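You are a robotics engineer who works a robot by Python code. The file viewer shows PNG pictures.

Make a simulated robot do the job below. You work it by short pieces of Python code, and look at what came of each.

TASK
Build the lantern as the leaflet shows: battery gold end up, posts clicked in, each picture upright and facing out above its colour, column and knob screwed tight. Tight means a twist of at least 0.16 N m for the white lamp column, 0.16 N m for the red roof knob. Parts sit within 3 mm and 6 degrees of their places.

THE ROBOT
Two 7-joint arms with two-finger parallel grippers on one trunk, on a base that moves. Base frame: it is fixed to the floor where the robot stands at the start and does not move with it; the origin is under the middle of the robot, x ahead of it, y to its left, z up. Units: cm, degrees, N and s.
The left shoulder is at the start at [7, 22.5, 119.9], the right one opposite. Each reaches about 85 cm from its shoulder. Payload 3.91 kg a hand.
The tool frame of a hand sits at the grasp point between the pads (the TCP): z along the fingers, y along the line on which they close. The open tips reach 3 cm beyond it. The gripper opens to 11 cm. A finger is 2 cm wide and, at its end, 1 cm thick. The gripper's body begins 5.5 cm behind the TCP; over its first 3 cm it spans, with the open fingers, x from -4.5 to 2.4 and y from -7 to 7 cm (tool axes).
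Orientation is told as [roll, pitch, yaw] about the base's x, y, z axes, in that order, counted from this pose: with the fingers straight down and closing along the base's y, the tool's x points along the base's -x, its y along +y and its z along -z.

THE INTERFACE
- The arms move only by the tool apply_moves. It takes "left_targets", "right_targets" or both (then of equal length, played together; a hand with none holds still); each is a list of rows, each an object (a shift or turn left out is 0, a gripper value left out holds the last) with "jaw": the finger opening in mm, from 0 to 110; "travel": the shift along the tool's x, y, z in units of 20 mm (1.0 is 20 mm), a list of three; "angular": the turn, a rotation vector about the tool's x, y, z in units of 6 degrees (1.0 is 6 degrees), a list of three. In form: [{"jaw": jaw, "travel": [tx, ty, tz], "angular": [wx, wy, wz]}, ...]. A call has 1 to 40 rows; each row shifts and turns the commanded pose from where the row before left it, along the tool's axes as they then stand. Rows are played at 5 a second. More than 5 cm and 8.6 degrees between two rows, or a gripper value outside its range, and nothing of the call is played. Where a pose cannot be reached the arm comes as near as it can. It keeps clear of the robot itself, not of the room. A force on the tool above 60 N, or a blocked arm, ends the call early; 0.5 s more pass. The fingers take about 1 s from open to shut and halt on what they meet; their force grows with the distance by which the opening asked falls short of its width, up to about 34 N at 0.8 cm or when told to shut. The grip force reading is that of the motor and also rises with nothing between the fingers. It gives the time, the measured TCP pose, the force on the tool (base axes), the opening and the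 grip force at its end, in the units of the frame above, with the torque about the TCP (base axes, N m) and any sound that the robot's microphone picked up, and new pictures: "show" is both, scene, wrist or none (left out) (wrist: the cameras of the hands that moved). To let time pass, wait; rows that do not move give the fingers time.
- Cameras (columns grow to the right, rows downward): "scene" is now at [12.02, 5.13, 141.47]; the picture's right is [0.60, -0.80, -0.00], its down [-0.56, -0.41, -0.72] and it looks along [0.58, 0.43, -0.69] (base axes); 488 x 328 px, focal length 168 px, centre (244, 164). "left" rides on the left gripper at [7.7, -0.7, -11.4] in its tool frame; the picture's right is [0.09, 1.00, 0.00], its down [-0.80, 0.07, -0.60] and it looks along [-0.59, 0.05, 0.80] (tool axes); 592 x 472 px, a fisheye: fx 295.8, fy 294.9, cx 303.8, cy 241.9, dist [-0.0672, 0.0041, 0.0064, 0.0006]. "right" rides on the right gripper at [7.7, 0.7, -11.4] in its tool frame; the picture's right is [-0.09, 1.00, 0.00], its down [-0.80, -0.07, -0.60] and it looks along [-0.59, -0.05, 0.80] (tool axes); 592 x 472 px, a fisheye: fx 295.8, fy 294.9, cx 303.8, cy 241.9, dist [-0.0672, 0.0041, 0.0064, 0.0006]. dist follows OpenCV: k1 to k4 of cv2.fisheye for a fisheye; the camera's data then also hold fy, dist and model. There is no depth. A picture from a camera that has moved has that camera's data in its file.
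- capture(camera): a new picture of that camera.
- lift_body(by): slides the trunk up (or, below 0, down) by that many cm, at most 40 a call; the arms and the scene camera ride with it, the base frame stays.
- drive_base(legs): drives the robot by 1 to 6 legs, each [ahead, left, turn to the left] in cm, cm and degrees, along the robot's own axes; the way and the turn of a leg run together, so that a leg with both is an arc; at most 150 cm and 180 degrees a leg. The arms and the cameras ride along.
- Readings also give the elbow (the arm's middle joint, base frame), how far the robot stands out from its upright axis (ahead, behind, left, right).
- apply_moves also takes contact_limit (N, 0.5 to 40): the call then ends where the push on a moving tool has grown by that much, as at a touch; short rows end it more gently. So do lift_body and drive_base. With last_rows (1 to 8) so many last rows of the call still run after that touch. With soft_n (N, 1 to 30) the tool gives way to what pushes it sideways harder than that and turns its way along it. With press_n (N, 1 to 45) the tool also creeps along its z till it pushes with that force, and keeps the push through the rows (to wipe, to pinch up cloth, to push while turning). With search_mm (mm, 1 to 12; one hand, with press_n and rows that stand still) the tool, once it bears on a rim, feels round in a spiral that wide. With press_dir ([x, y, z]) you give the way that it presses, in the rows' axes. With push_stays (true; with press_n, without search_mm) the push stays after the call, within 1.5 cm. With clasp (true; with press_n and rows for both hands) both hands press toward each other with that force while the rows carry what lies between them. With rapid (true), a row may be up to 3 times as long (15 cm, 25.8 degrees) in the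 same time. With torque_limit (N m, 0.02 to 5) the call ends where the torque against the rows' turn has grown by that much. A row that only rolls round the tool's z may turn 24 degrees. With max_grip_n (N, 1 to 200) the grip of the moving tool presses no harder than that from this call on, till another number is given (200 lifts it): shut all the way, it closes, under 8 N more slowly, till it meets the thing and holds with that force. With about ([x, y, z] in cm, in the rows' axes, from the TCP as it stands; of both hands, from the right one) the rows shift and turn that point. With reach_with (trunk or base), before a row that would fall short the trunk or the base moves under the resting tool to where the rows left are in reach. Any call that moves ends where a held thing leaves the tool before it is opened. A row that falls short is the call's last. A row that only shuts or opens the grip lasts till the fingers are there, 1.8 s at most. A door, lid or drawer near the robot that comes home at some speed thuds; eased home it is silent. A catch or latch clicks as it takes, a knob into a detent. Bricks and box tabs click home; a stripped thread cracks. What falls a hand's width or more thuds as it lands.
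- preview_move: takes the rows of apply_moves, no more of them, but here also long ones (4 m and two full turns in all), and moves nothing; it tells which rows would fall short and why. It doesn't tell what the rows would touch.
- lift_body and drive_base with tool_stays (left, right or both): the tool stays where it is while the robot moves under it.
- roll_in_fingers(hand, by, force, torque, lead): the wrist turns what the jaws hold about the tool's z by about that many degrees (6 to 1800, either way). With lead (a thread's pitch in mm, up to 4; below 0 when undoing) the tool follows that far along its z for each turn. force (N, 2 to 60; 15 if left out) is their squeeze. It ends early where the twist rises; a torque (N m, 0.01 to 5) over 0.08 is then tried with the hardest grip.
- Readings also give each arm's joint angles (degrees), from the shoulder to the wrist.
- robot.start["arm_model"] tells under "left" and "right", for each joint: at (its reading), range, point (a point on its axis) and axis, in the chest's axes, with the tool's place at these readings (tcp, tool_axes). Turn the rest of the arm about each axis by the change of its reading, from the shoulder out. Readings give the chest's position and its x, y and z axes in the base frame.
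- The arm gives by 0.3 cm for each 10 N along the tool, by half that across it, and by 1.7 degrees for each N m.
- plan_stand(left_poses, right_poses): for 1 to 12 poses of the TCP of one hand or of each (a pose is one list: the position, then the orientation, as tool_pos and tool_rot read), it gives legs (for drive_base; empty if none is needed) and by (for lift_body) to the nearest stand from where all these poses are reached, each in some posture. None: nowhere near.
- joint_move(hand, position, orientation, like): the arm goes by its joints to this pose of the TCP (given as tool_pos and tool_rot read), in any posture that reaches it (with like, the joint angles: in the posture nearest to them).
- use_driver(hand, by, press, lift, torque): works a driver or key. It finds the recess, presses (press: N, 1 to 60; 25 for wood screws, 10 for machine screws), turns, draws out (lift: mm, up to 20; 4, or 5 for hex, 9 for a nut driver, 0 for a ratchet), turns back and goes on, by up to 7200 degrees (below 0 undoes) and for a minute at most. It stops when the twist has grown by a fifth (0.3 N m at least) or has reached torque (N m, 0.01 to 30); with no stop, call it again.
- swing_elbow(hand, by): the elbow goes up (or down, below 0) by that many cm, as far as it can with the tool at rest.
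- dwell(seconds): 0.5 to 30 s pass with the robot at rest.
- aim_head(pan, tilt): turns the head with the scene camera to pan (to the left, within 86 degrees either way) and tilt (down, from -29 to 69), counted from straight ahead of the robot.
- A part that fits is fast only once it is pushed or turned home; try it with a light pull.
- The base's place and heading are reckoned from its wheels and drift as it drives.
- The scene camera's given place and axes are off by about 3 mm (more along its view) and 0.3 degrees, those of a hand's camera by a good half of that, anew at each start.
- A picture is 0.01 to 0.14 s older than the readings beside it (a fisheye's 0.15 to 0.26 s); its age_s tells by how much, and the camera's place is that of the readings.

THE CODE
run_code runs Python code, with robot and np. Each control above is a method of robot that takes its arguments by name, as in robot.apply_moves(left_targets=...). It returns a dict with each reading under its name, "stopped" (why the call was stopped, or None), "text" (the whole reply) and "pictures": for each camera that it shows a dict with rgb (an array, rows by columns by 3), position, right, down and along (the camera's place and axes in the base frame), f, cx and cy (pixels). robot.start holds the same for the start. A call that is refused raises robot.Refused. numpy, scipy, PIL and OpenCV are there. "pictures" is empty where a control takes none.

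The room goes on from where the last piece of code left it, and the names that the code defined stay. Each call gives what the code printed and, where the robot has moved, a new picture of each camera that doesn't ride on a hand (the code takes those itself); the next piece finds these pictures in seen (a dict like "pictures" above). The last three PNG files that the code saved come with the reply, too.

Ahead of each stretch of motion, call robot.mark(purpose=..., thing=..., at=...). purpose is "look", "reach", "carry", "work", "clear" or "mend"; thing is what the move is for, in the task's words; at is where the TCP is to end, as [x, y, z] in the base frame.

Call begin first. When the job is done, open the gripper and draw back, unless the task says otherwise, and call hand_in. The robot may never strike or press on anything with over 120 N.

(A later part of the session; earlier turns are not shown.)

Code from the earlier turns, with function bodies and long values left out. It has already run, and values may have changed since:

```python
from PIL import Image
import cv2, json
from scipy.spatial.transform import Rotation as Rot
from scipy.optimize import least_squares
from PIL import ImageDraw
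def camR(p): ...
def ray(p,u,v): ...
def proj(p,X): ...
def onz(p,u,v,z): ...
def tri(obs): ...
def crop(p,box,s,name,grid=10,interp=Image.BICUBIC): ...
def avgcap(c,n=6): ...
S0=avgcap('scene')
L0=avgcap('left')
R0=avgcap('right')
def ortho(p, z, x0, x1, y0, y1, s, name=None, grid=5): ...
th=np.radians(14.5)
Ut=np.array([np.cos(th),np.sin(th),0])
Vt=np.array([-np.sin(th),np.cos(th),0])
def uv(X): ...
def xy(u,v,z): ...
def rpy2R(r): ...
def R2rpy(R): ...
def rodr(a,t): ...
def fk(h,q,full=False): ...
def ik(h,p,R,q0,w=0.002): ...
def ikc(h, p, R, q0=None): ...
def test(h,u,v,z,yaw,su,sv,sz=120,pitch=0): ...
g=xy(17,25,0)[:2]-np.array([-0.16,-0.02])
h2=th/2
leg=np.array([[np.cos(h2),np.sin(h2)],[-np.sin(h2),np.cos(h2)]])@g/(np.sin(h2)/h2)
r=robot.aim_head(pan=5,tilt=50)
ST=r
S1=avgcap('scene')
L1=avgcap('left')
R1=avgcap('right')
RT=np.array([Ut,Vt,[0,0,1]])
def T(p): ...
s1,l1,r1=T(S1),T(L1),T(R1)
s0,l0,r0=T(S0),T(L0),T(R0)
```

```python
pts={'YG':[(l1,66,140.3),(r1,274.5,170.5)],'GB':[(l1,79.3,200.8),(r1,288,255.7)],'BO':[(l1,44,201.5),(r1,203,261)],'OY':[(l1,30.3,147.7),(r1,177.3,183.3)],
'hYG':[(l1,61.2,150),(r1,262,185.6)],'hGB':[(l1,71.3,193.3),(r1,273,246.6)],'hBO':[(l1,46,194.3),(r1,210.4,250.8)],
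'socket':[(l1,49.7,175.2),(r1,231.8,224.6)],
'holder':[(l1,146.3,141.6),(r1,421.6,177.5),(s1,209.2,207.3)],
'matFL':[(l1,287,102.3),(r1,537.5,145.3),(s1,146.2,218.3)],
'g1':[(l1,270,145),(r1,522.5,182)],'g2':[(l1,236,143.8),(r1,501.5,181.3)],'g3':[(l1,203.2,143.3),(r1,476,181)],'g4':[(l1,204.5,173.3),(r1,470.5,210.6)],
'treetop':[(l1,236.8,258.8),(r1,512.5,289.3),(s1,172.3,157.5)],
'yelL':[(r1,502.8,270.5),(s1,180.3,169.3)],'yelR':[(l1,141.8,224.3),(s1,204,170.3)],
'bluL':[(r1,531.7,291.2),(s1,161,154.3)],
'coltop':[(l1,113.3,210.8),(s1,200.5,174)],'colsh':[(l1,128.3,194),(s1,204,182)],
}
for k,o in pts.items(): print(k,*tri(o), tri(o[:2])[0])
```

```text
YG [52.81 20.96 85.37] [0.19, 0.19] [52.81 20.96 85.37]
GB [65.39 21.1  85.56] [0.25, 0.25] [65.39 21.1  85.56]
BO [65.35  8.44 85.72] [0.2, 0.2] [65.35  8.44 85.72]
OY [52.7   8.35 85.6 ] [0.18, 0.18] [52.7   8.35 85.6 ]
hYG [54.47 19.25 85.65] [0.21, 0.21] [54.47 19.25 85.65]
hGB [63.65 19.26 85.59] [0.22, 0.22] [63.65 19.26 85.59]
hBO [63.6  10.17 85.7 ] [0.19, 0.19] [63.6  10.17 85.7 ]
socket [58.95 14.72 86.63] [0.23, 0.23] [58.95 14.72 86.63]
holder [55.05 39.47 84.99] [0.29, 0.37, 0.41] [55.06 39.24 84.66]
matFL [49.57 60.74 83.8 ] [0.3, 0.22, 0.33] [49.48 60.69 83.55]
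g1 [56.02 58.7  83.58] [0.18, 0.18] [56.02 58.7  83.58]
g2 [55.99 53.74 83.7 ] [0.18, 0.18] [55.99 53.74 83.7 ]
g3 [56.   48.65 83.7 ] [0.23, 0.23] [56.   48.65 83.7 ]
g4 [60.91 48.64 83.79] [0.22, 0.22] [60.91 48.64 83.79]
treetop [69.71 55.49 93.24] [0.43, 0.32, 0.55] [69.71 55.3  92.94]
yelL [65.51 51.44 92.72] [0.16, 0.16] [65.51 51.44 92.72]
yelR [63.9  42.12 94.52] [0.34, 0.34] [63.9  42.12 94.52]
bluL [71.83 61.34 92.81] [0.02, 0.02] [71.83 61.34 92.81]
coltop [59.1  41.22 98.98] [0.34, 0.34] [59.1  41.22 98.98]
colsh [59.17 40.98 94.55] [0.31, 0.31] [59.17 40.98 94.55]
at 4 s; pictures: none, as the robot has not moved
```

```python
for k,(a,b,z) in {'matFL':(146.2,218.3,83.7),'holder':(209.2,207.3,84.7),'batfoot':(189.3,154.5,83.7),'battop':(187.3,147.8,88.7),'orL':(173.7,130.3,94),'orR':(192.5,131.7,94),'grL':(190.3,145,94),'grR':(210.7,146,94),'blL':(161,154.3,94),'blR':(182.3,155.3,94),'yeL':(180.3,169.3,94),'yeR':(204,170.3,94),'knob':(218.3,148.5,85.5),'leafBL':(200,143.5,83.7)}.items(): print(k,onz(s1,a,b,z))
print('leaf TL',tri([(s1,197.7,74),(s0,221.5,78.5)]),'leaf TR',tri([(r0,466,449),(s0,294,88.5)]))
def Rd(yaw,tilt=0,az=0):
    # tool down with this yaw (table axes), fingers then leaned by tilt toward azimuth az
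    a=np.radians(az);ax=np.array([np.sin(a),-np.cos(a),0])
    return rodr(ax,np.radians(tilt))@rpy2R([0,0,yaw])
def pose(h,st=None):
    st=st or ST
    return RT@np.array(st[h+'_tool_pos']),RT@rpy2R(st[h+'_tool_rot'])
def chest(st=None):
    st=st or ST
    return RT@np.array(st['chest position']),RT@np.array(st['chest axes']).T
def IK(h,p,R,q0=None):
    c,C=chest(); q0=np.array(ST[h+'_joint angles']) if q0 is None else np.array(q0,float)
    q,e=ikc(h,C.T@(np.array(p)-c),C.T@R,q0);return q,round(e,2)
def FK(h,q):
    c,C=chest();a,B,pts,ax=fk(h,q,True);return c+C@a,C@B,c+pts@C.T
for p,R in [((53,-4,103),Rd(-30,40,55)),((53,-4,103),Rd(-40,40,50)),((54,-5,103),Rd(-45,45,45)),((55,-6,103),Rd(-50,40,45))]:
    print(IK('right',p,R),p+R@[7.7,.7,-11.4])
qg,e=IK('left',(72,55,110),Rd(270),[110,30,-125,90,-70,30,60]);print(qg,e)
q0=np.array(ST['left_joint angles'])
for s in np.linspace(0,1,11):
    a,B,pts=FK('left',q0+(qg-q0)*s);print(a,B[:,2],pts[3])
```

```text
matFL [49.89 61.08 83.7 ]
holder [55.41 39.94 84.7 ]
batfoot [80.81 55.14 83.7 ]
battop [80.19 54.57 88.7 ]
orL [85.04 60.71 94.  ]
orR [84.85 52.33 94.  ]
grL [76.73 50.87 94.  ]
grR [76.9  42.65 94.  ]
blL [70.78 60.45 94.  ]
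blR [71.   52.24 94.  ]
yeL [64.4  50.79 94.  ]
yeR [64.71 42.38 94.  ]
knob [84.11 41.96 85.5 ]
leafBL [88.48 52.09 83.7 ]
leaf TL (array([ 99.29,  50.15, 111.75]), [0.1, 0.1]) leaf TR (array([108.93,  11.49, 108.48]), [0.53, 0.53])
(array([ 165.44,   87.23, -144.  ,  141.  ,  -69.54,   14.34, -169.  ]), np.float64(10.41)) [ 42.48  -5.55 111.75]
(array([  11.44,  144.  ,  -32.5 ,  141.  ,    1.4 ,   24.08, -169.  ]), np.float64(3.37)) [ 42.74  -4.25 112.18]
(array([  10.14,  144.  ,  -38.82,  139.83,    9.55,   21.28, -169.  ]), np.float64(3.01)) [ 43.21  -4.91 111.56]
(array([   9.88,  144.  ,  -39.5 ,  138.06,    6.51,   23.02, -169.  ]), np.float64(0.32)) [ 45.18  -5.06 112.61]
[ 137.39   31.85 -141.83   79.56  -76.47   41.88   34.42] 0.01
[ 50.32  62.86 112.83] [ 0. -0. -1.] [ 21.15  69.2  139.94]
[ 50.76  64.72 111.06] [ 0.08 -0.22 -0.97] [ 18.96  72.6  134.71]
[ 52.09  64.56 108.32] [ 0.13 -0.42 -0.9 ] [ 19.03  75.05 129.16]
[ 54.33  62.39 105.48] [ 0.13 -0.58 -0.81] [ 21.26  76.49 124.22]
[ 57.02  58.68 103.2 ] [ 0.08 -0.68 -0.73] [ 25.22  76.89 120.71]
[ 59.63  54.29 101.7 ] [-0.01 -0.72 -0.69] [ 30.2   76.28 119.16]
[ 61.89  50.31 100.88] [-0.1  -0.7  -0.71] [ 35.34  74.74 119.83]
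[ 63.97  47.83 100.69] [-0.17 -0.61 -0.78] [ 39.79  72.37 122.59]
[ 66.31  47.68 101.47] [-0.18 -0.45 -0.87] [ 42.83  69.31 127.02]
[ 69.16  50.17 104.15] [-0.12 -0.25 -0.96] [ 43.95  65.68 132.48]
[ 72.    55.   109.99] [ 0. -0. -1.] [ 42.95  61.63 138.21]
at 4 s; pictures: none, as the robot has not moved
```

```python
CAMT={}
for h,p in [('left',l1),('right',r1)]:
    a,B=pose(h);CAMT[h]=(B.T@(p['position']-a),B.T@camR(p));print(h,CAMT[h])
def vcam(h,p,R):
    t,C=CAMT[h];M=R@C;q=dict(l1);q.update(position=np.array(p)+R@t,right=M[:,0],down=M[:,1],along=M[:,2]);return q
look=np.array([[88,51,84],[88,10,84],[99,51,111],[99,10,111],[80.5,54.5,88],[59,15,87]])
for p,R in [((70,52,112),Rd(270,40,-30)),((70,50,112),Rd(280,45,-30)),((70,50,112),Rd(270,50,-35)),((72,50,112),Rd(240,55,-20)),((72,50,112),Rd(210,65,-20))]:
    c=vcam('left',p,R);print(IK('left',p,R,[110,30,-125,90,-70,30,60]),c['position'],proj(c,look).round().tolist())
look=np.array([[59,15,87],[59,15,97],[69.5,6,96],[84,6,96],[78,23,86]])
for p,R in [((66,-8,99),Rd(180)),((64,-6,100),Rd(180,20,90)),((64,-6,100),Rd(180,35,90)),((66,-6,100),Rd(150,30,100))]:
    c=vcam('right',p,R);print(IK('right',p,R,[110,30,-125,90,-70,30,-20]),c['position'],proj(c,look).round().tolist())
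```

```text
left (array([  7.74,  -0.7 , -11.47]), array([[ 0.09, -0.8 , -0.59],
       [ 1.  ,  0.07,  0.05],
       [-0.  , -0.59,  0.8 ]]))
right (array([  7.73,   0.58, -11.56]), array([[-0.09, -0.8 , -0.59],
       [ 1.  , -0.07, -0.05],
       [-0.  , -0.59,  0.8 ]]))
(array([117.56,  76.23, -96.83, 113.76, -65.8 ,   7.22,  42.83]), np.float64(0.0)) [ 63.83  62.9  117.91] [[304.0, 46.0], [271.0, 222.0], [498.0, 150.0], [378.0, 297.0], [273.0, 32.0], [149.0, 270.0]]
(array([108.7 ,  78.13, -88.72, 118.  , -61.23,   3.09,  54.54]), np.float64(0.0)) [ 62.35  60.75 116.21] [[308.0, 23.0], [239.0, 198.0], [489.0, 156.0], [341.0, 286.0], [284.0, 2.0], [111.0, 237.0]]
(array([ 95.25,  82.1 , -77.14, 118.55, -55.31,   5.66,  42.21]), np.float64(0.0)) [ 63.58  61.75 115.53] [[286.0, 3.0], [248.0, 182.0], [491.0, 115.0], [361.0, 255.0], [256.0, -12.0], [127.0, 243.0]]
(array([ 88.79,  80.37, -72.63, 122.51, -52.47, -11.97,   9.36]), np.float64(0.0)) [ 66.18  60.36 119.12] [[194.0, 87.0], [288.0, 252.0], [418.0, 42.0], [423.0, 248.0], [155.0, 94.0], [211.0, 364.0]]
(array([ 22.77,  77.11,  -9.01, 126.34, -44.47, -18.74, -32.42]), np.float64(0.0)) [ 66.18  58.9  120.87] [[169.0, 166.0], [339.0, 261.0], [323.0, 13.0], [452.0, 189.0], [137.0, 192.0], [320.0, 396.0]]
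(array([ 127.7 ,   51.56, -132.64,   98.35,  -75.35,   20.46,  -49.14]), np.float64(0.0)) [ 73.73  -8.58 110.56] [[115.0, 238.0], [75.0, 298.0], [91.0, 179.0], [55.0, -12.0], [34.0, 109.0]]
(array([ 123.35,   65.4 , -123.14,  100.42,  -73.5 ,   29.29,  -54.12]), np.float64(0.0)) [ 71.73 -10.5  110.66] [[184.0, 185.0], [128.0, 230.0], [160.0, 117.0], [140.0, -49.0], [122.0, 57.0]]
(array([ 114.36,   71.57, -115.37,   96.09,  -70.35,   38.81,  -60.16]), np.float64(0.0)) [ 71.73 -13.1  109.14] [[231.0, 168.0], [168.0, 204.0], [199.0, 103.0], [181.0, -52.0], [180.0, 41.0]]
(array([ 119.67,   60.15, -125.12,   88.36,  -71.48,   43.23,  -30.14]), np.float64(0.0)) [ 73.28 -15.34 107.3 ] [[255.0, 205.0], [219.0, 268.0], [189.0, 183.0], [79.0, 74.0], [141.0, 128.0]]
at 4 s; pictures: none, as the robot has not moved
```

```python
from scipy.interpolate import PchipInterpolator
def build(p0,R0,wps,v=4.0,w=8.0,rc=4.0,ease=2.0):
    # wps: list of (pos,R[,corner radius]); rounded polyline -> list of (pos,R,segment parameter) at row rate
    P=[np.array(p0,float)]+[np.array(a[0],float) for a in wps];Rs=[R0]+[a[1] for a in wps]
    n=len(wps);N=200
    rv=[Rot.from_matrix(Rs[i+1]@Rs[i].T).as_rotvec() for i in range(n)]
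    Ls=[np.linalg.norm(P[i+1]-P[i]) for i in range(n)]
    def at(s):
        i=min(int(s),n-1);t=s-i
        p=P[i]+(P[i+1]-P[i])*t
        for k in (i,i+1):
            if 0<k<n and Ls[k-1]>1e-6 and Ls[k]>1e-6:
                r=wps[k-1][2] if len(wps[k-1])>2 else rc
                a=min(r/Ls[k-1],.5);b=min(r/Ls[k],.5)
                if r>0 and k-a<=s<=k+b:
                    A=P[k]+(P[k-1]-P[k])*a;B=P[k]+(P[k+1]-P[k])*b
                    x=.5*(s-k+a)/a if s<k else .5+.5*(s-k)/b
                    p=(1-x)**2*A+2*x*(1-x)*P[k]+x*x*B
        return p,Rot.from_rotvec(rv[i]*t).as_matrix()@Rs[i]
    ss=np.linspace(0,n,n*40+1);pp=np.array([at(s)[0] for s in ss])
    vs=np.array(v if np.ndim(v) else [v]*n,float);seg=np.minimum(((ss[1:]+ss[:-1])/2).astype(int),n-1)
    dt=np.maximum(np.linalg.norm(np.diff(pp,axis=0),axis=1)/vs[seg],np.degrees(np.linalg.norm(rv,axis=1))[seg]/40/w)+1e-9
    tt=np.r_[0,np.cumsum(dt)];Tt=tt[-1]
    e=min(ease,Tt);m=max(1,int(np.ceil(Tt+e)));e=min(e,m/2)
    x=np.linspace(0,m,2001);sp=np.minimum(1,np.minimum(x,m-x)/max(e,1e-6))+1e-9;cs=np.r_[0,np.cumsum((sp[1:]+sp[:-1])/2)];cs=cs/cs[-1]*Tt
    out=[]
    for k in range(1,m+1):
        s=float(np.interp(np.interp(k,x,cs),tt,ss));out.append(at(s)+(s,))
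    return out
def torows(p0,R0,path,jaw=None):
    rows=[];p,R=np.array(p0,float),R0
    for k,(q,B,s) in enumerate(path):
        row={'travel':[float(x) for x in R.T@(q-p)/2],'angular':[float(x) for x in np.degrees(Rot.from_matrix(R.T@B).as_rotvec())/6]}
        j=jaw(s) if callable(jaw) else jaw
        if j is not None: row['jaw']=float(j)
        rows.append(row);p,R=q,B
    return rows
def mark(purpose,thing,p): robot.mark(purpose=purpose,thing=thing,at=[round(float(x),1) for x in RT.T@np.array(p,float)])
def tell(h,r):
    global ST
    ST=r;p,R=pose(h)
    extra={k:v for k,v in r.items() if k not in robot.start and k!='pictures'}
    print('t',r['clock'],h,'pos',p,'rpy',R2rpy(R),'F',RT@np.array(r[h+'_wrist_force']),'M',(RT@np.array(r[h+'_moment'])).round(3).tolist(),'gap',r[h+'_finger_gap'],'grip',r[h+'_gripper_force'],'\n  q',r[h+'_joint angles'],'stopped',r['stopped'],extra)
def go(h,wps,jaw=None,v=4.0,w=8.0,rc=4.0,pre=[],post=[],check=True,dry=False,start=None,**kw):
    p0,R0=start or pose(h);path=build(p0,R0,wps,v,w,rc);rows=list(pre)+torows(p0,R0,path,jaw)+list(post)
    if check or dry:
        pv=robot.preview_move(**{h+'_targets':rows[:40]});print(len(rows),'rows; preview:',pv['text'][:600])
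    if dry: return path
    assert len(rows)<=40
    r=robot.apply_moves(**{h+'_targets':rows},**kw);tell(h,r);return r
print(robot.capture(camera='left').keys())
WR=[((56,9.5,104),Rd(270,12,90)),((64,-6,100),Rd(180,25,90))]
_=go('right',WR,jaw=36,dry=True)
```

```text
dict_keys(['stopped', 'text', 'taken', 'pictures'])
25 rows; preview: every row is in reach
at 4 s; pictures: scene
```

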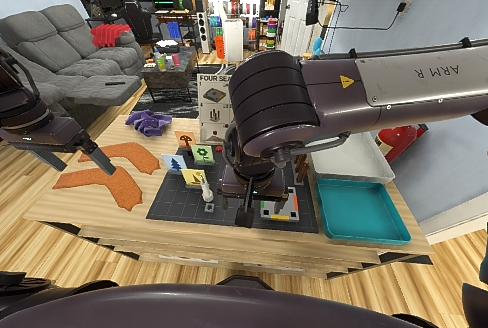

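```python
mark('reach','posts',(64,-6,100))
r=go('right',WR,jaw=36,check=False)
pg,Rg=np.array((70,51,112.)),Rd(275,38,-25)
qg,e=IK('left',pg,Rg,[110,30,-125,90,-70,30,60]);print(qg,e)
mark('reach','battery',pg)
try:
    r=robot.joint_move(hand='left',position=[float(x) for x in RT.T@pg],orientation=[float(x) for x in R2rpy(RT.T@Rg)],like=[float(x) for x in qg]);tell('left',r)
except robot.Refused as e: print('refused',e)
s2,l2,r2=T(avgcap('scene')),T(avgcap('left')),T(avgcap('right'))
crop(s2,(150,60,350,240),6,'a.png')
crop(l2,(0,0,592,472),2,'b.png',grid=20)
crop(r2,(0,0,592,472),2,'c.png',grid=20)
```

```text
t 9.8 right pos [63.92 -6.17 99.97] rpy [ -25.2   -0.2 -179.7] F [ 0.32  0.43 -0.4 ] M [0.007, -0.012, 0.02] gap 3.61 grip 0.1 
  q [116.3, 69.4, -114.0, 99.2, -76.1, 30.9, -57.7] stopped None {"right joints allow a turn about the tool's z of": [230.0, -120.0]}
[ 122.52   72.89 -101.41  114.86  -67.53    4.79   51.05] 0.0
t 14.7 left pos [ 70.08  51.07 111.97] rpy [ 34.1 -17.8 -90.5] F [-1.16  1.13  0.4 ] M [0.007, -0.012, 0.05] gap 10.97 grip 0.1 
  q [118.8, 73.3, -96.4, 115.4, -69.3, 4.0, 51.2] stopped None {}
at 15 s; pictures: scene, a.png, b.png, c.png
```

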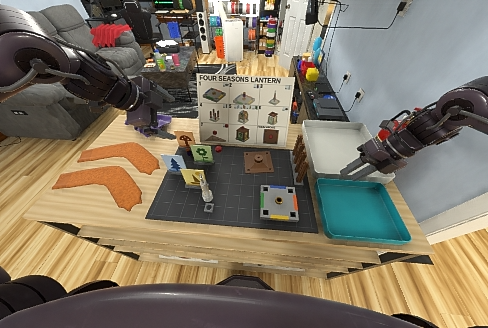

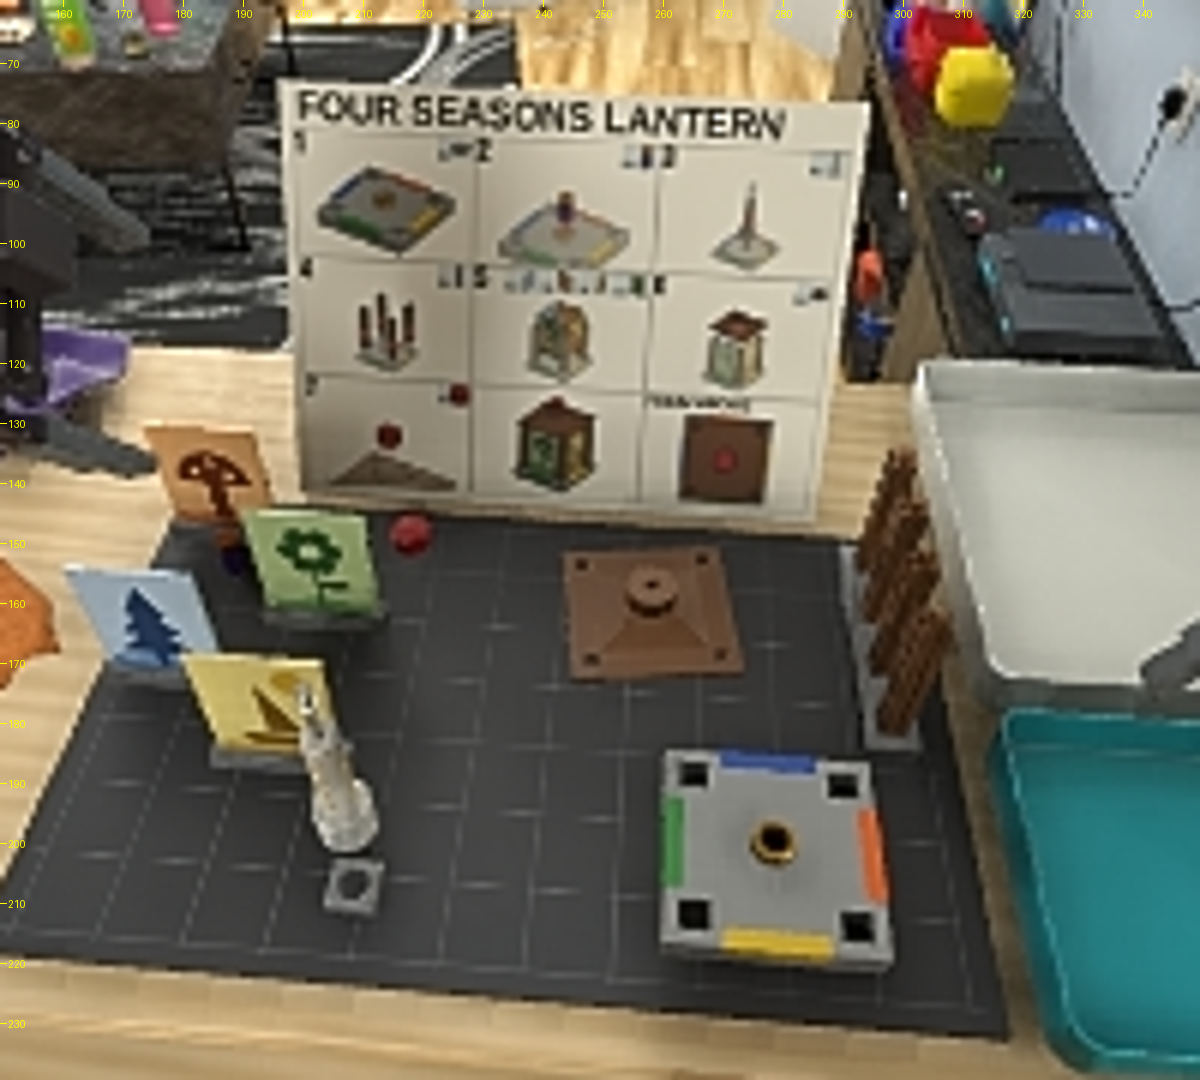

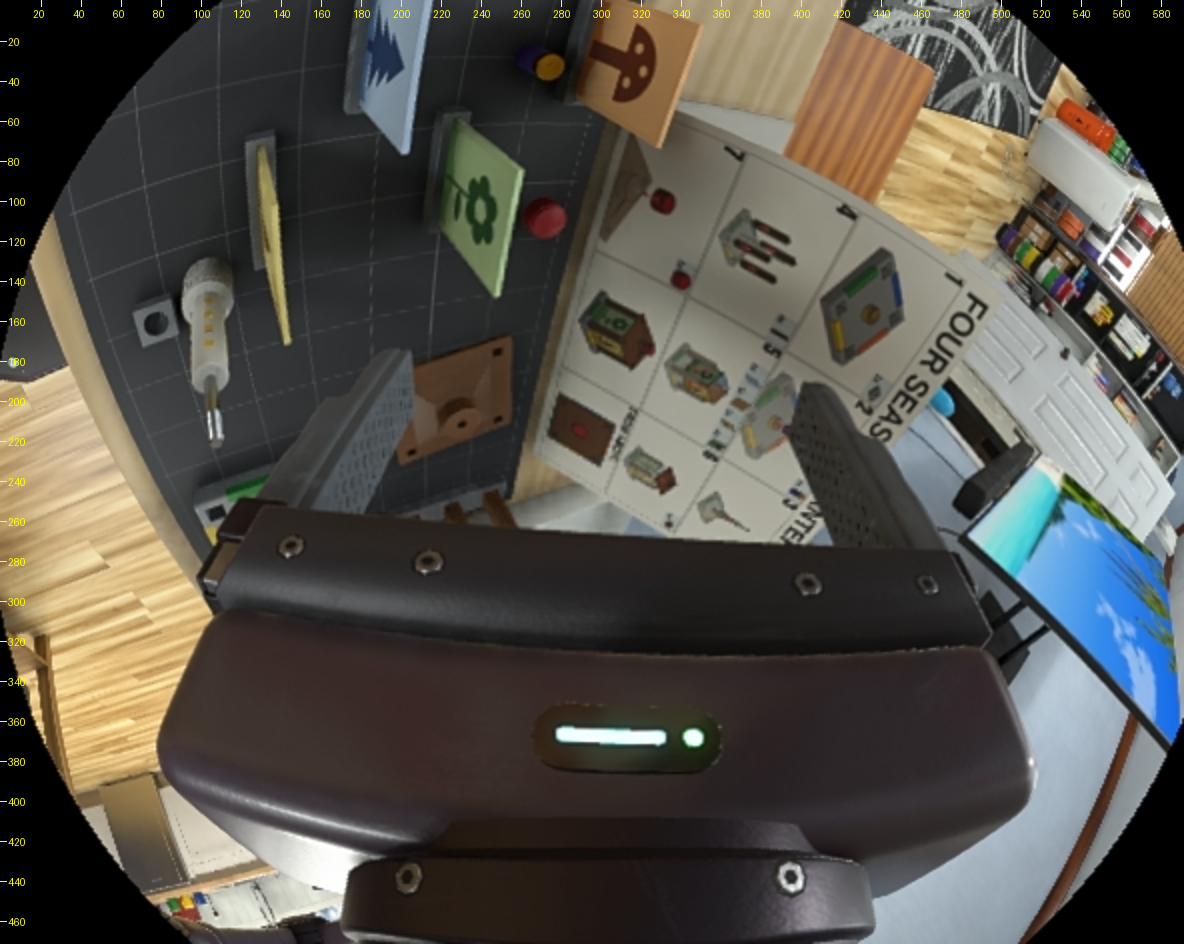

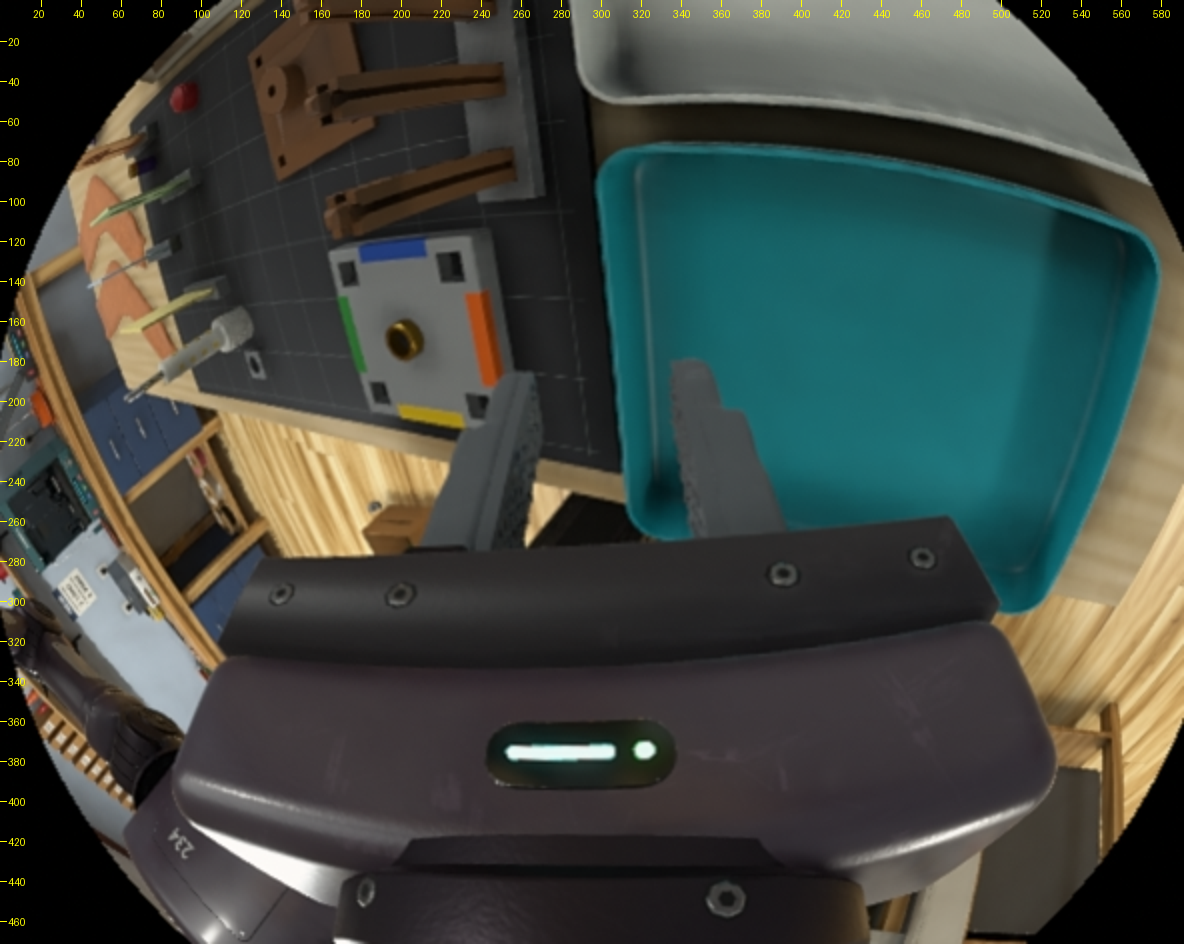

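```python
def planeview(p,o,ex,ey,w,h,s,name=None):
    a=(np.arange(int(w*s))+.5)/s;b=(np.arange(int(h*s))+.5)/s
    X=np.array(o)+a[None,:,None]*np.array(ex)+b[:,None,None]*np.array(ey)
    uv_=proj(p,X).astype(np.float32);im=Image.fromarray(cv2.remap(p['rgb'],uv_[...,0],uv_[...,1],cv2.INTER_CUBIC))
    if name: im.save(name)
    return im
def bright(p,g=0.65):
    q=dict(p);q['rgb']=(255*(p['rgb']/255.)**g).astype(np.uint8);return q
ey=np.array([88-98.5,0,83.7-112]);ey/=np.linalg.norm(ey)
planeview(bright(l2),[99,53,113.5],[0,-1,0],ey,45,33,30,'a.png')
crop(bright(r2),(110,0,290,220),6,'b.png')
crop(bright(l2),(160,0,360,160),7,'c.png')
```

```text
at 15 s; pictures: a.png, b.png, c.png
```

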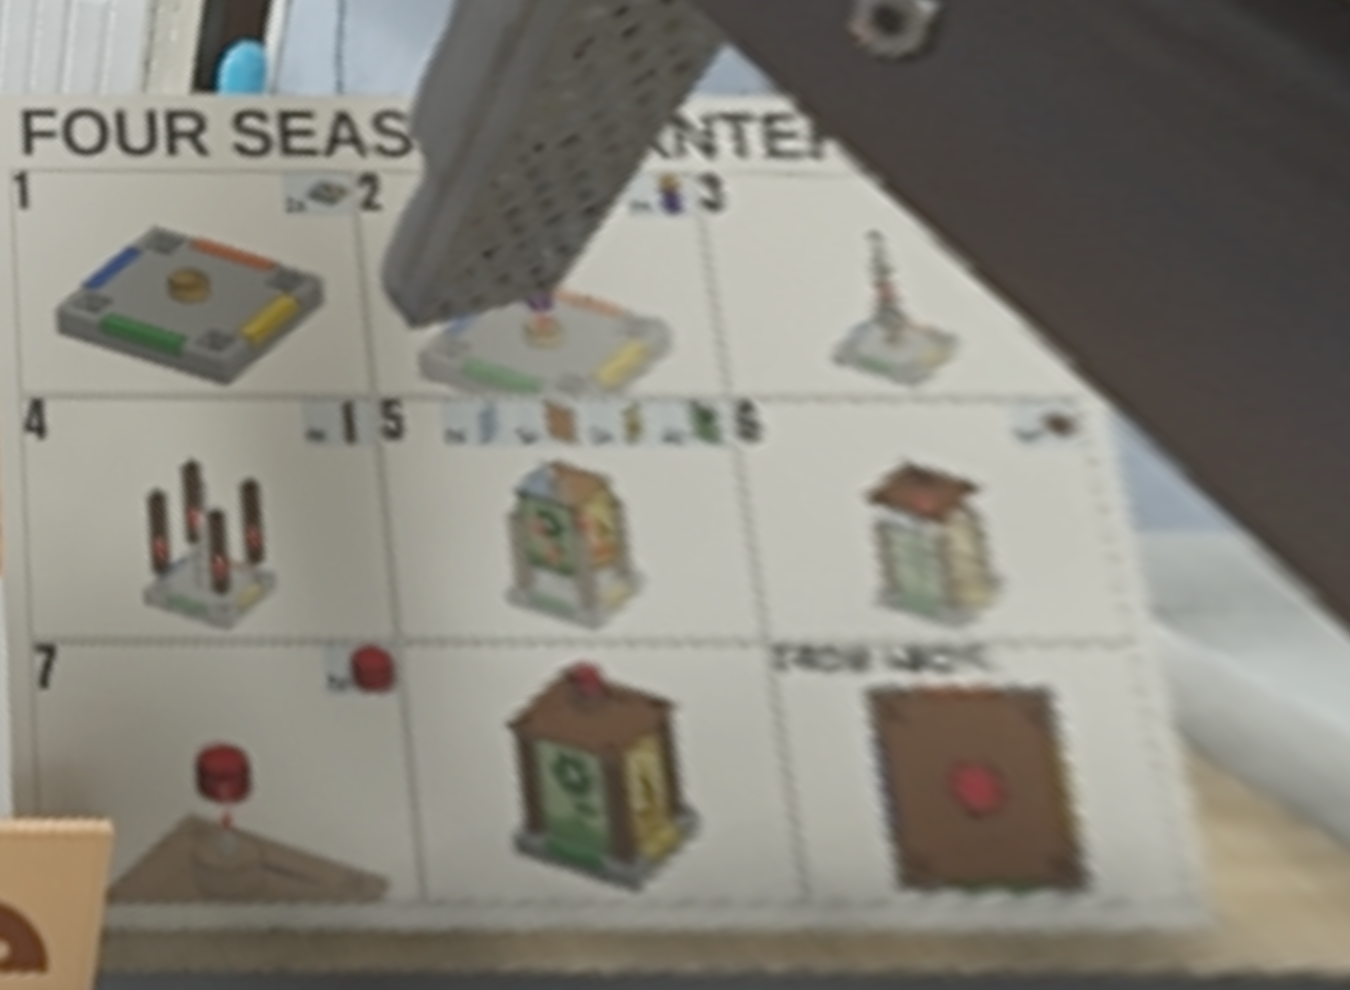

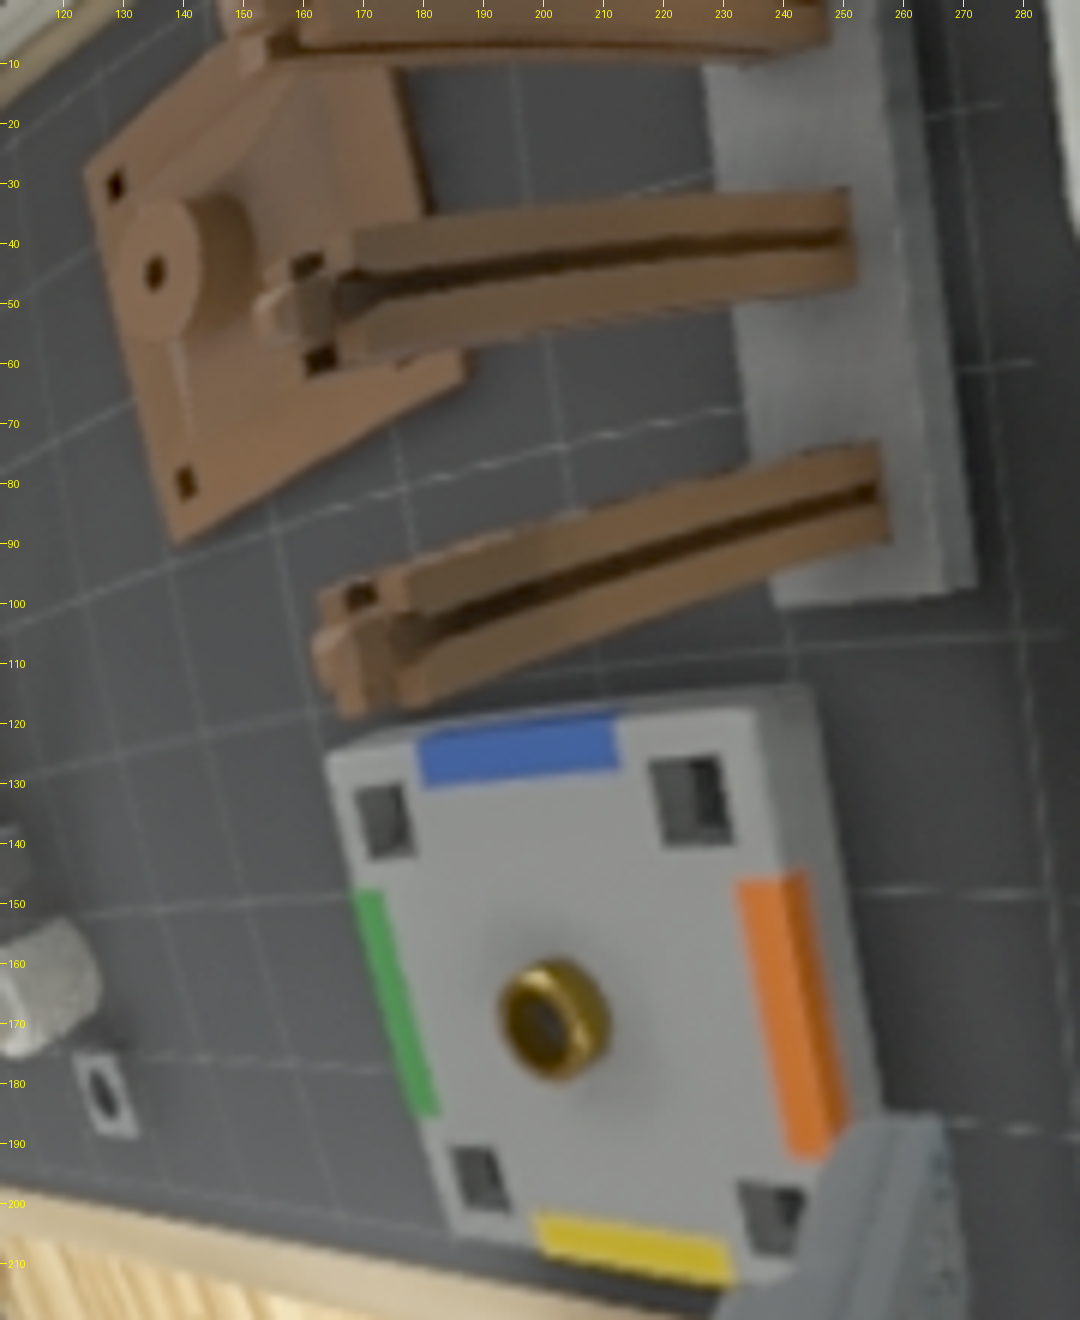

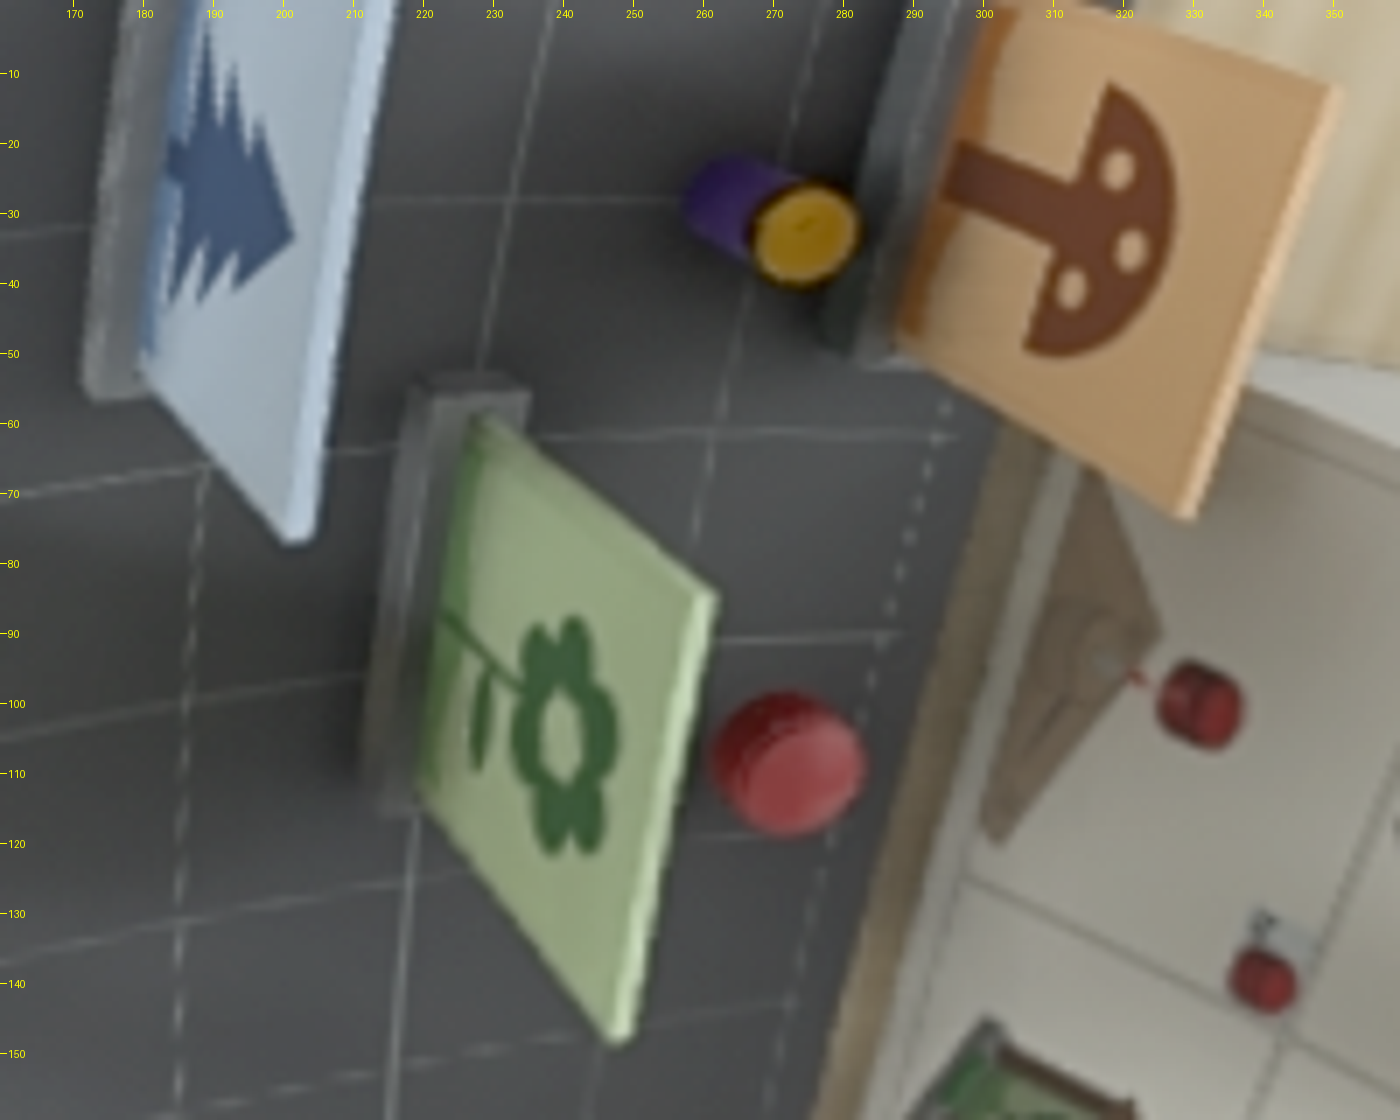

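```python
for h,p,st in [('left',l2,ST),('right',r2,ST),('left',l0,robot.start),('right',r0,robot.start)]:
    a,B=pose(h,st);print(h,B.T@(p['position']-a),np.degrees(Rot.from_matrix(B.T@camR(p)).as_rotvec()))
from scipy.ndimage import map_coordinates,gaussian_filter
def gray(p):
    if 'g' not in p:
        f=p['rgb'].astype(float);p['g']=f.mean(2);p['sat']=f.max(2)-f.min(2)
    return p['g']
def adj(p,d):
    # d: shift (cm) and turn (deg) in camera axes
    q=dict(p);M=camR(p);q['position']=p['position']+M@d[:3];M=M@Rot.from_rotvec(np.radians(d[3:6])).as_matrix()
    q.update(right=M[:,0],down=M[:,1],along=M[:,2]);return q
def matpt(m,ab):
    c,s=np.cos(np.radians(m[3])),np.sin(np.radians(m[3]));ab=np.asarray(ab,float)
    return np.stack([m[0]+c*ab[...,0]-s*ab[...,1],m[1]+s*ab[...,0]+c*ab[...,1],m[2]+0*ab[...,0]],-1)
MAT=np.array([68.5,31.2,83.7,0.])
def overlay(p,segs,box,s,name,col='red',n=12,grid=10,g=0.7):
    im=crop(bright(p,g),box,s,name,grid);d=ImageDraw.Draw(im)
    for sg in segs:
        sg=np.asarray(sg,float)
        X=np.linspace(sg[0],sg[1],n) if len(sg)==2 else sg
        u=(proj(p,X)-[box[0],box[1]]+.5)*s
        if np.abs(u).max()<1e4: d.line([tuple(a) for a in u],fill=col)
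    im.save(name);return im
GA=np.arange(-17.5,17.6,5);GB=np.arange(-27.5,27.6,5)
def matsegs(m): return [matpt(m,[[a,-28],[a,28]]) for a in GA]+[matpt(m,[[-18,b],[18,b]]) for b in GB]
overlay(l1,matsegs(MAT),(0,80,320,300),4,'a.png',n=30,grid=20)
overlay(r2,matsegs(MAT),(50,0,330,250),4,'b.png',n=30,grid=20)
overlay(l2,matsegs(MAT),(20,0,330,290),4,'c.png',n=30,grid=20)
```

```text
left [  7.71  -0.75 -11.54] [-29.4  -27.    81.74]
right [  7.81   0.84 -11.47] [-27.61 -30.12  91.53]
left [  7.62  -0.63 -11.43] [-29.61 -27.05  81.98]
right [  7.6    0.61 -11.44] [-27.75 -30.06  91.54]
at 15 s; pictures: a.png, b.png, c.png
```

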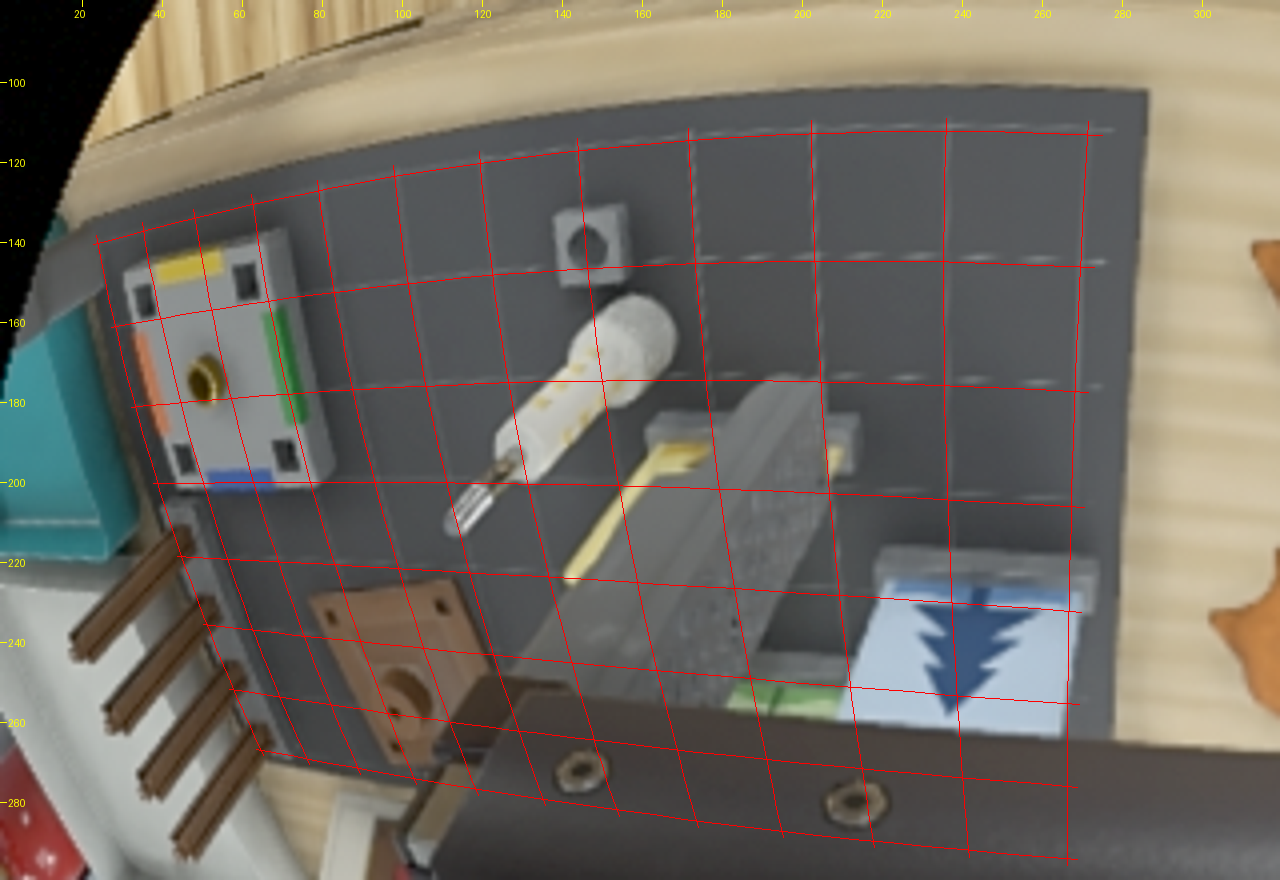

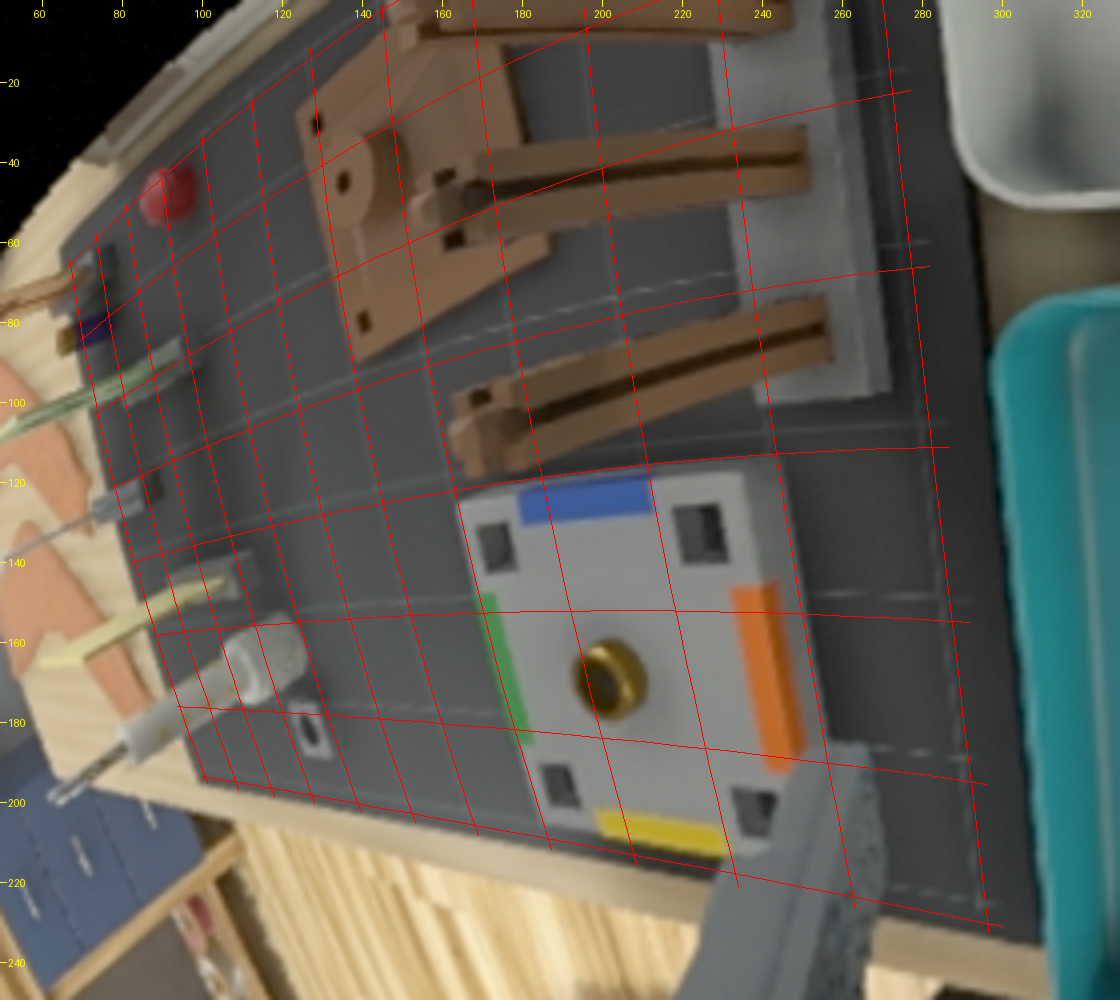

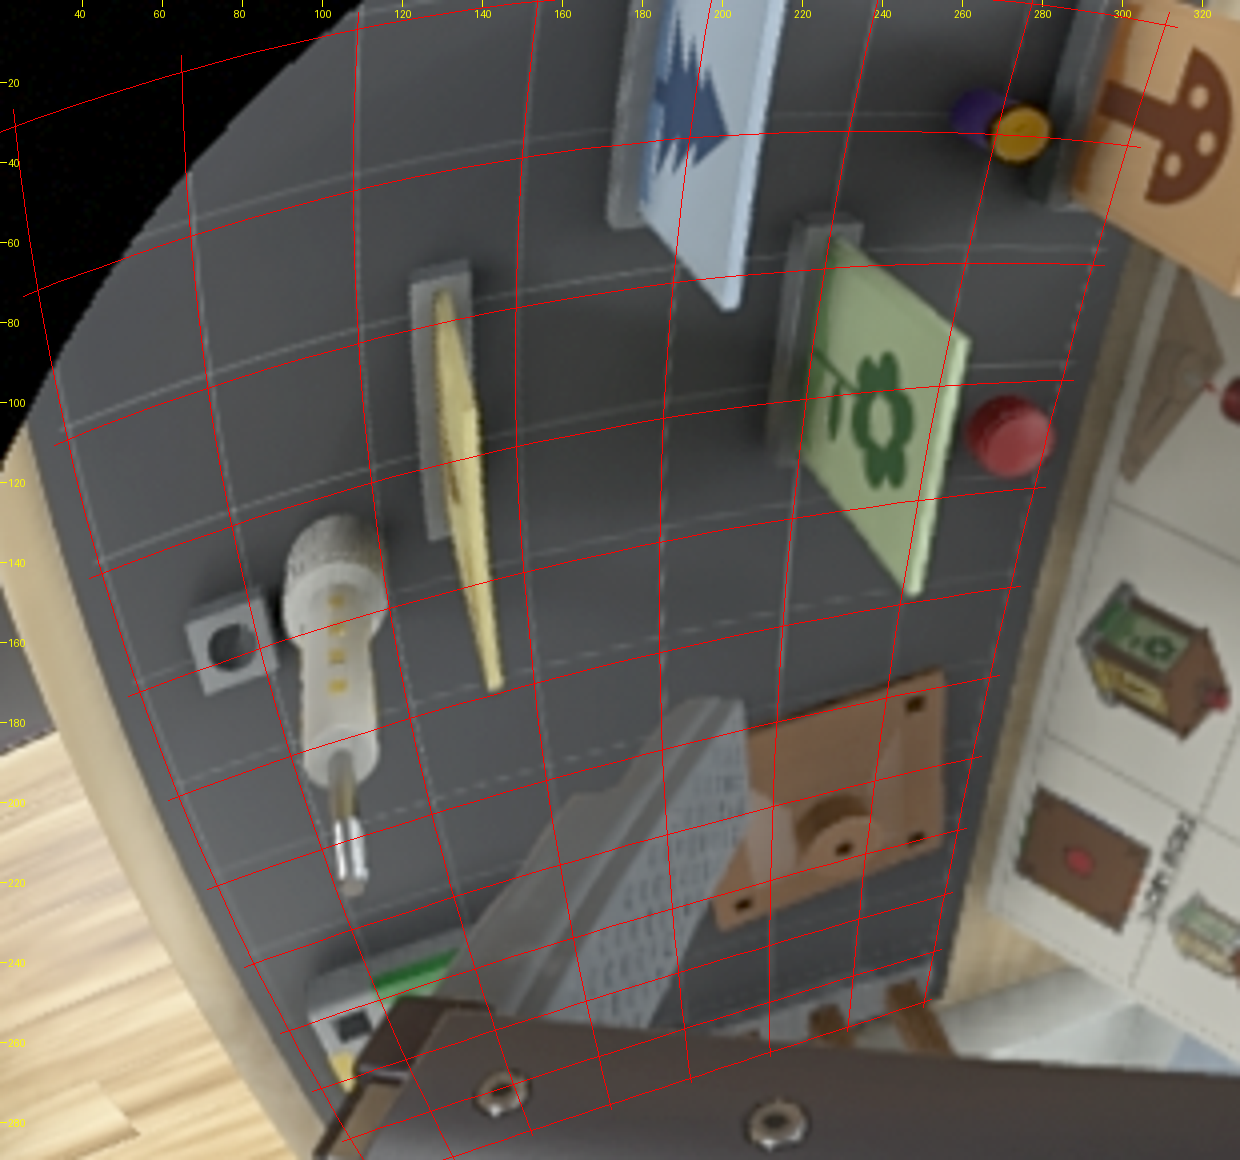

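```python
GS=[];GD=[]
for a in GA:
    for b in np.arange(-27.5,27.4,5):
        for t in (1.4,2.5,3.6): GS.append([a,b+t]);GD.append([0,1])
for b in GB:
    for a in np.arange(-17.5,17.4,5):
        for t in (1.4,2.5,3.6): GS.append([a+t,b]);GD.append([1,0])
GS=np.array(GS);GD=np.array(GD,float)
def ridges(p,m,rng):
    g=gray(p);sat=p['sat'];H,W=g.shape
    out=[];off=np.arange(-rng-2.5,rng+2.51,.25)
    U=np.stack([proj(p,matpt(m,GS+GD*t)) for t in np.linspace(-.55,.55,9)],1)
    for i in range(len(GS)):
        u=U[i];c=u[4]
        if not(8<c[0]<W-8 and 8<c[1]<H-8): continue
        d=u[-1]-u[0];d/=np.linalg.norm(d);n=np.array([-d[1],d[0]])
        X=u[:,None,:]+off[None,:,None]*n
        A=map_coordinates(g,[X[...,1],X[...,0]],order=1);pr=A.mean(0)
        rs=pr[10:-10]-np.maximum(pr[:-20],pr[20:]);k=int(np.argmax(rs))
        if k in(0,len(rs)-1) or rs[k]<2.5 or rs[k]>45: continue
        sl=slice(k,k+21)
        if abs(pr[k]-pr[k+20])>0.6*rs[k]+1 or pr[k]>105 or pr[k]<18 or A[:,k].std()>3 or A[:,k+20].std()>3: continue
        if map_coordinates(sat,[X[:,sl,1],X[:,sl,0]],order=1).max()>18: continue
        w=pr[sl]-np.linspace(pr[k],pr[k+20],21);w=np.maximum(w-.3*w.max(),0)
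        out.append((i,*(c+n*(w@off[sl])/w.sum()),*n))
    return np.array(out)
def matres(p,m,ob):
    if len(ob)==0: return np.zeros(0)
    return ((proj(p,matpt(m,GS[ob[:,0].astype(int)]))-ob[:,1:3])*ob[:,3:5]).sum(1)
def fitview(p,m,d0=None,rngs=(7,3,1.5)):
    d=np.zeros(6) if d0 is None else d0.copy();dd=d.copy();gray(p)
    for rng in rngs:
        ob=ridges(adj(p,d),m,rng)
        s=least_squares(lambda d:np.r_[matres(adj(p,d),m,ob),(d-dd)*.3],d,loss='soft_l1',f_scale=.3);d=s.x
    r=matres(adj(p,d),m,ob);ob=ob[abs(r)<.9]
    return d,ob,np.median(abs(r))*1.48
VIEWS={}
for n,c,p in [('l1','left',l1),('l2','left',l2),('r1','right',r1),('r2','right',r2),('s1','scene',s1),('s2','scene',s2)]:
    d,ob,e=fitview(p,MAT,rngs=(3,2,1.5) if c=='scene' else (7,3,1.5));print(n,d,len(ob),e);VIEWS[n]=(c,p,ob)
M0=MAT+[0,.5,0,0]
V0={}
for n,c,p in [('l0','left',l0),('r0','right',r0),('s0','scene',s0)]:
    d,ob,e=fitview(p,M0,rngs=(3,2,1.5) if c=='scene' else (7,3,1.5));print(n,d,len(ob),e);V0[n]=(c,p,ob)
```

```text
l1 [-0.07  0.07 -0.18 -0.31 -0.01  0.2 ] 157 0.17972309496463265
l2 [-0.23  0.29  0.04 -0.5   0.09  0.18] 191 0.14303423804121418
r1 [ 0.09 -0.4  -0.18 -0.21 -0.19  0.12] 157 0.16851516540267783
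r2 [ 0.33  0.77  0.22  0.19 -0.06  0.07] 166 0.11407832643451248
s1 [ 0.2   0.02  0.08 -0.59  0.49  0.07] 89 0.19501589378346787
s2 [ 0.31  0.19  0.05 -0.44  0.41  0.08] 167 0.21211144033283835
l0 [ 0.16 -0.49 -0.44 -0.59 -0.22  0.41] 147 0.17332102730220558
r0 [-0.14 -0.32 -0.45  0.16 -0.    0.1 ] 68 0.11296814172600314
s0 [ 0.38  0.25  0.08 -0.47  0.16  0.38] 89 0.13476639873592947
at 15 s; pictures: none, as the robot has not moved
```

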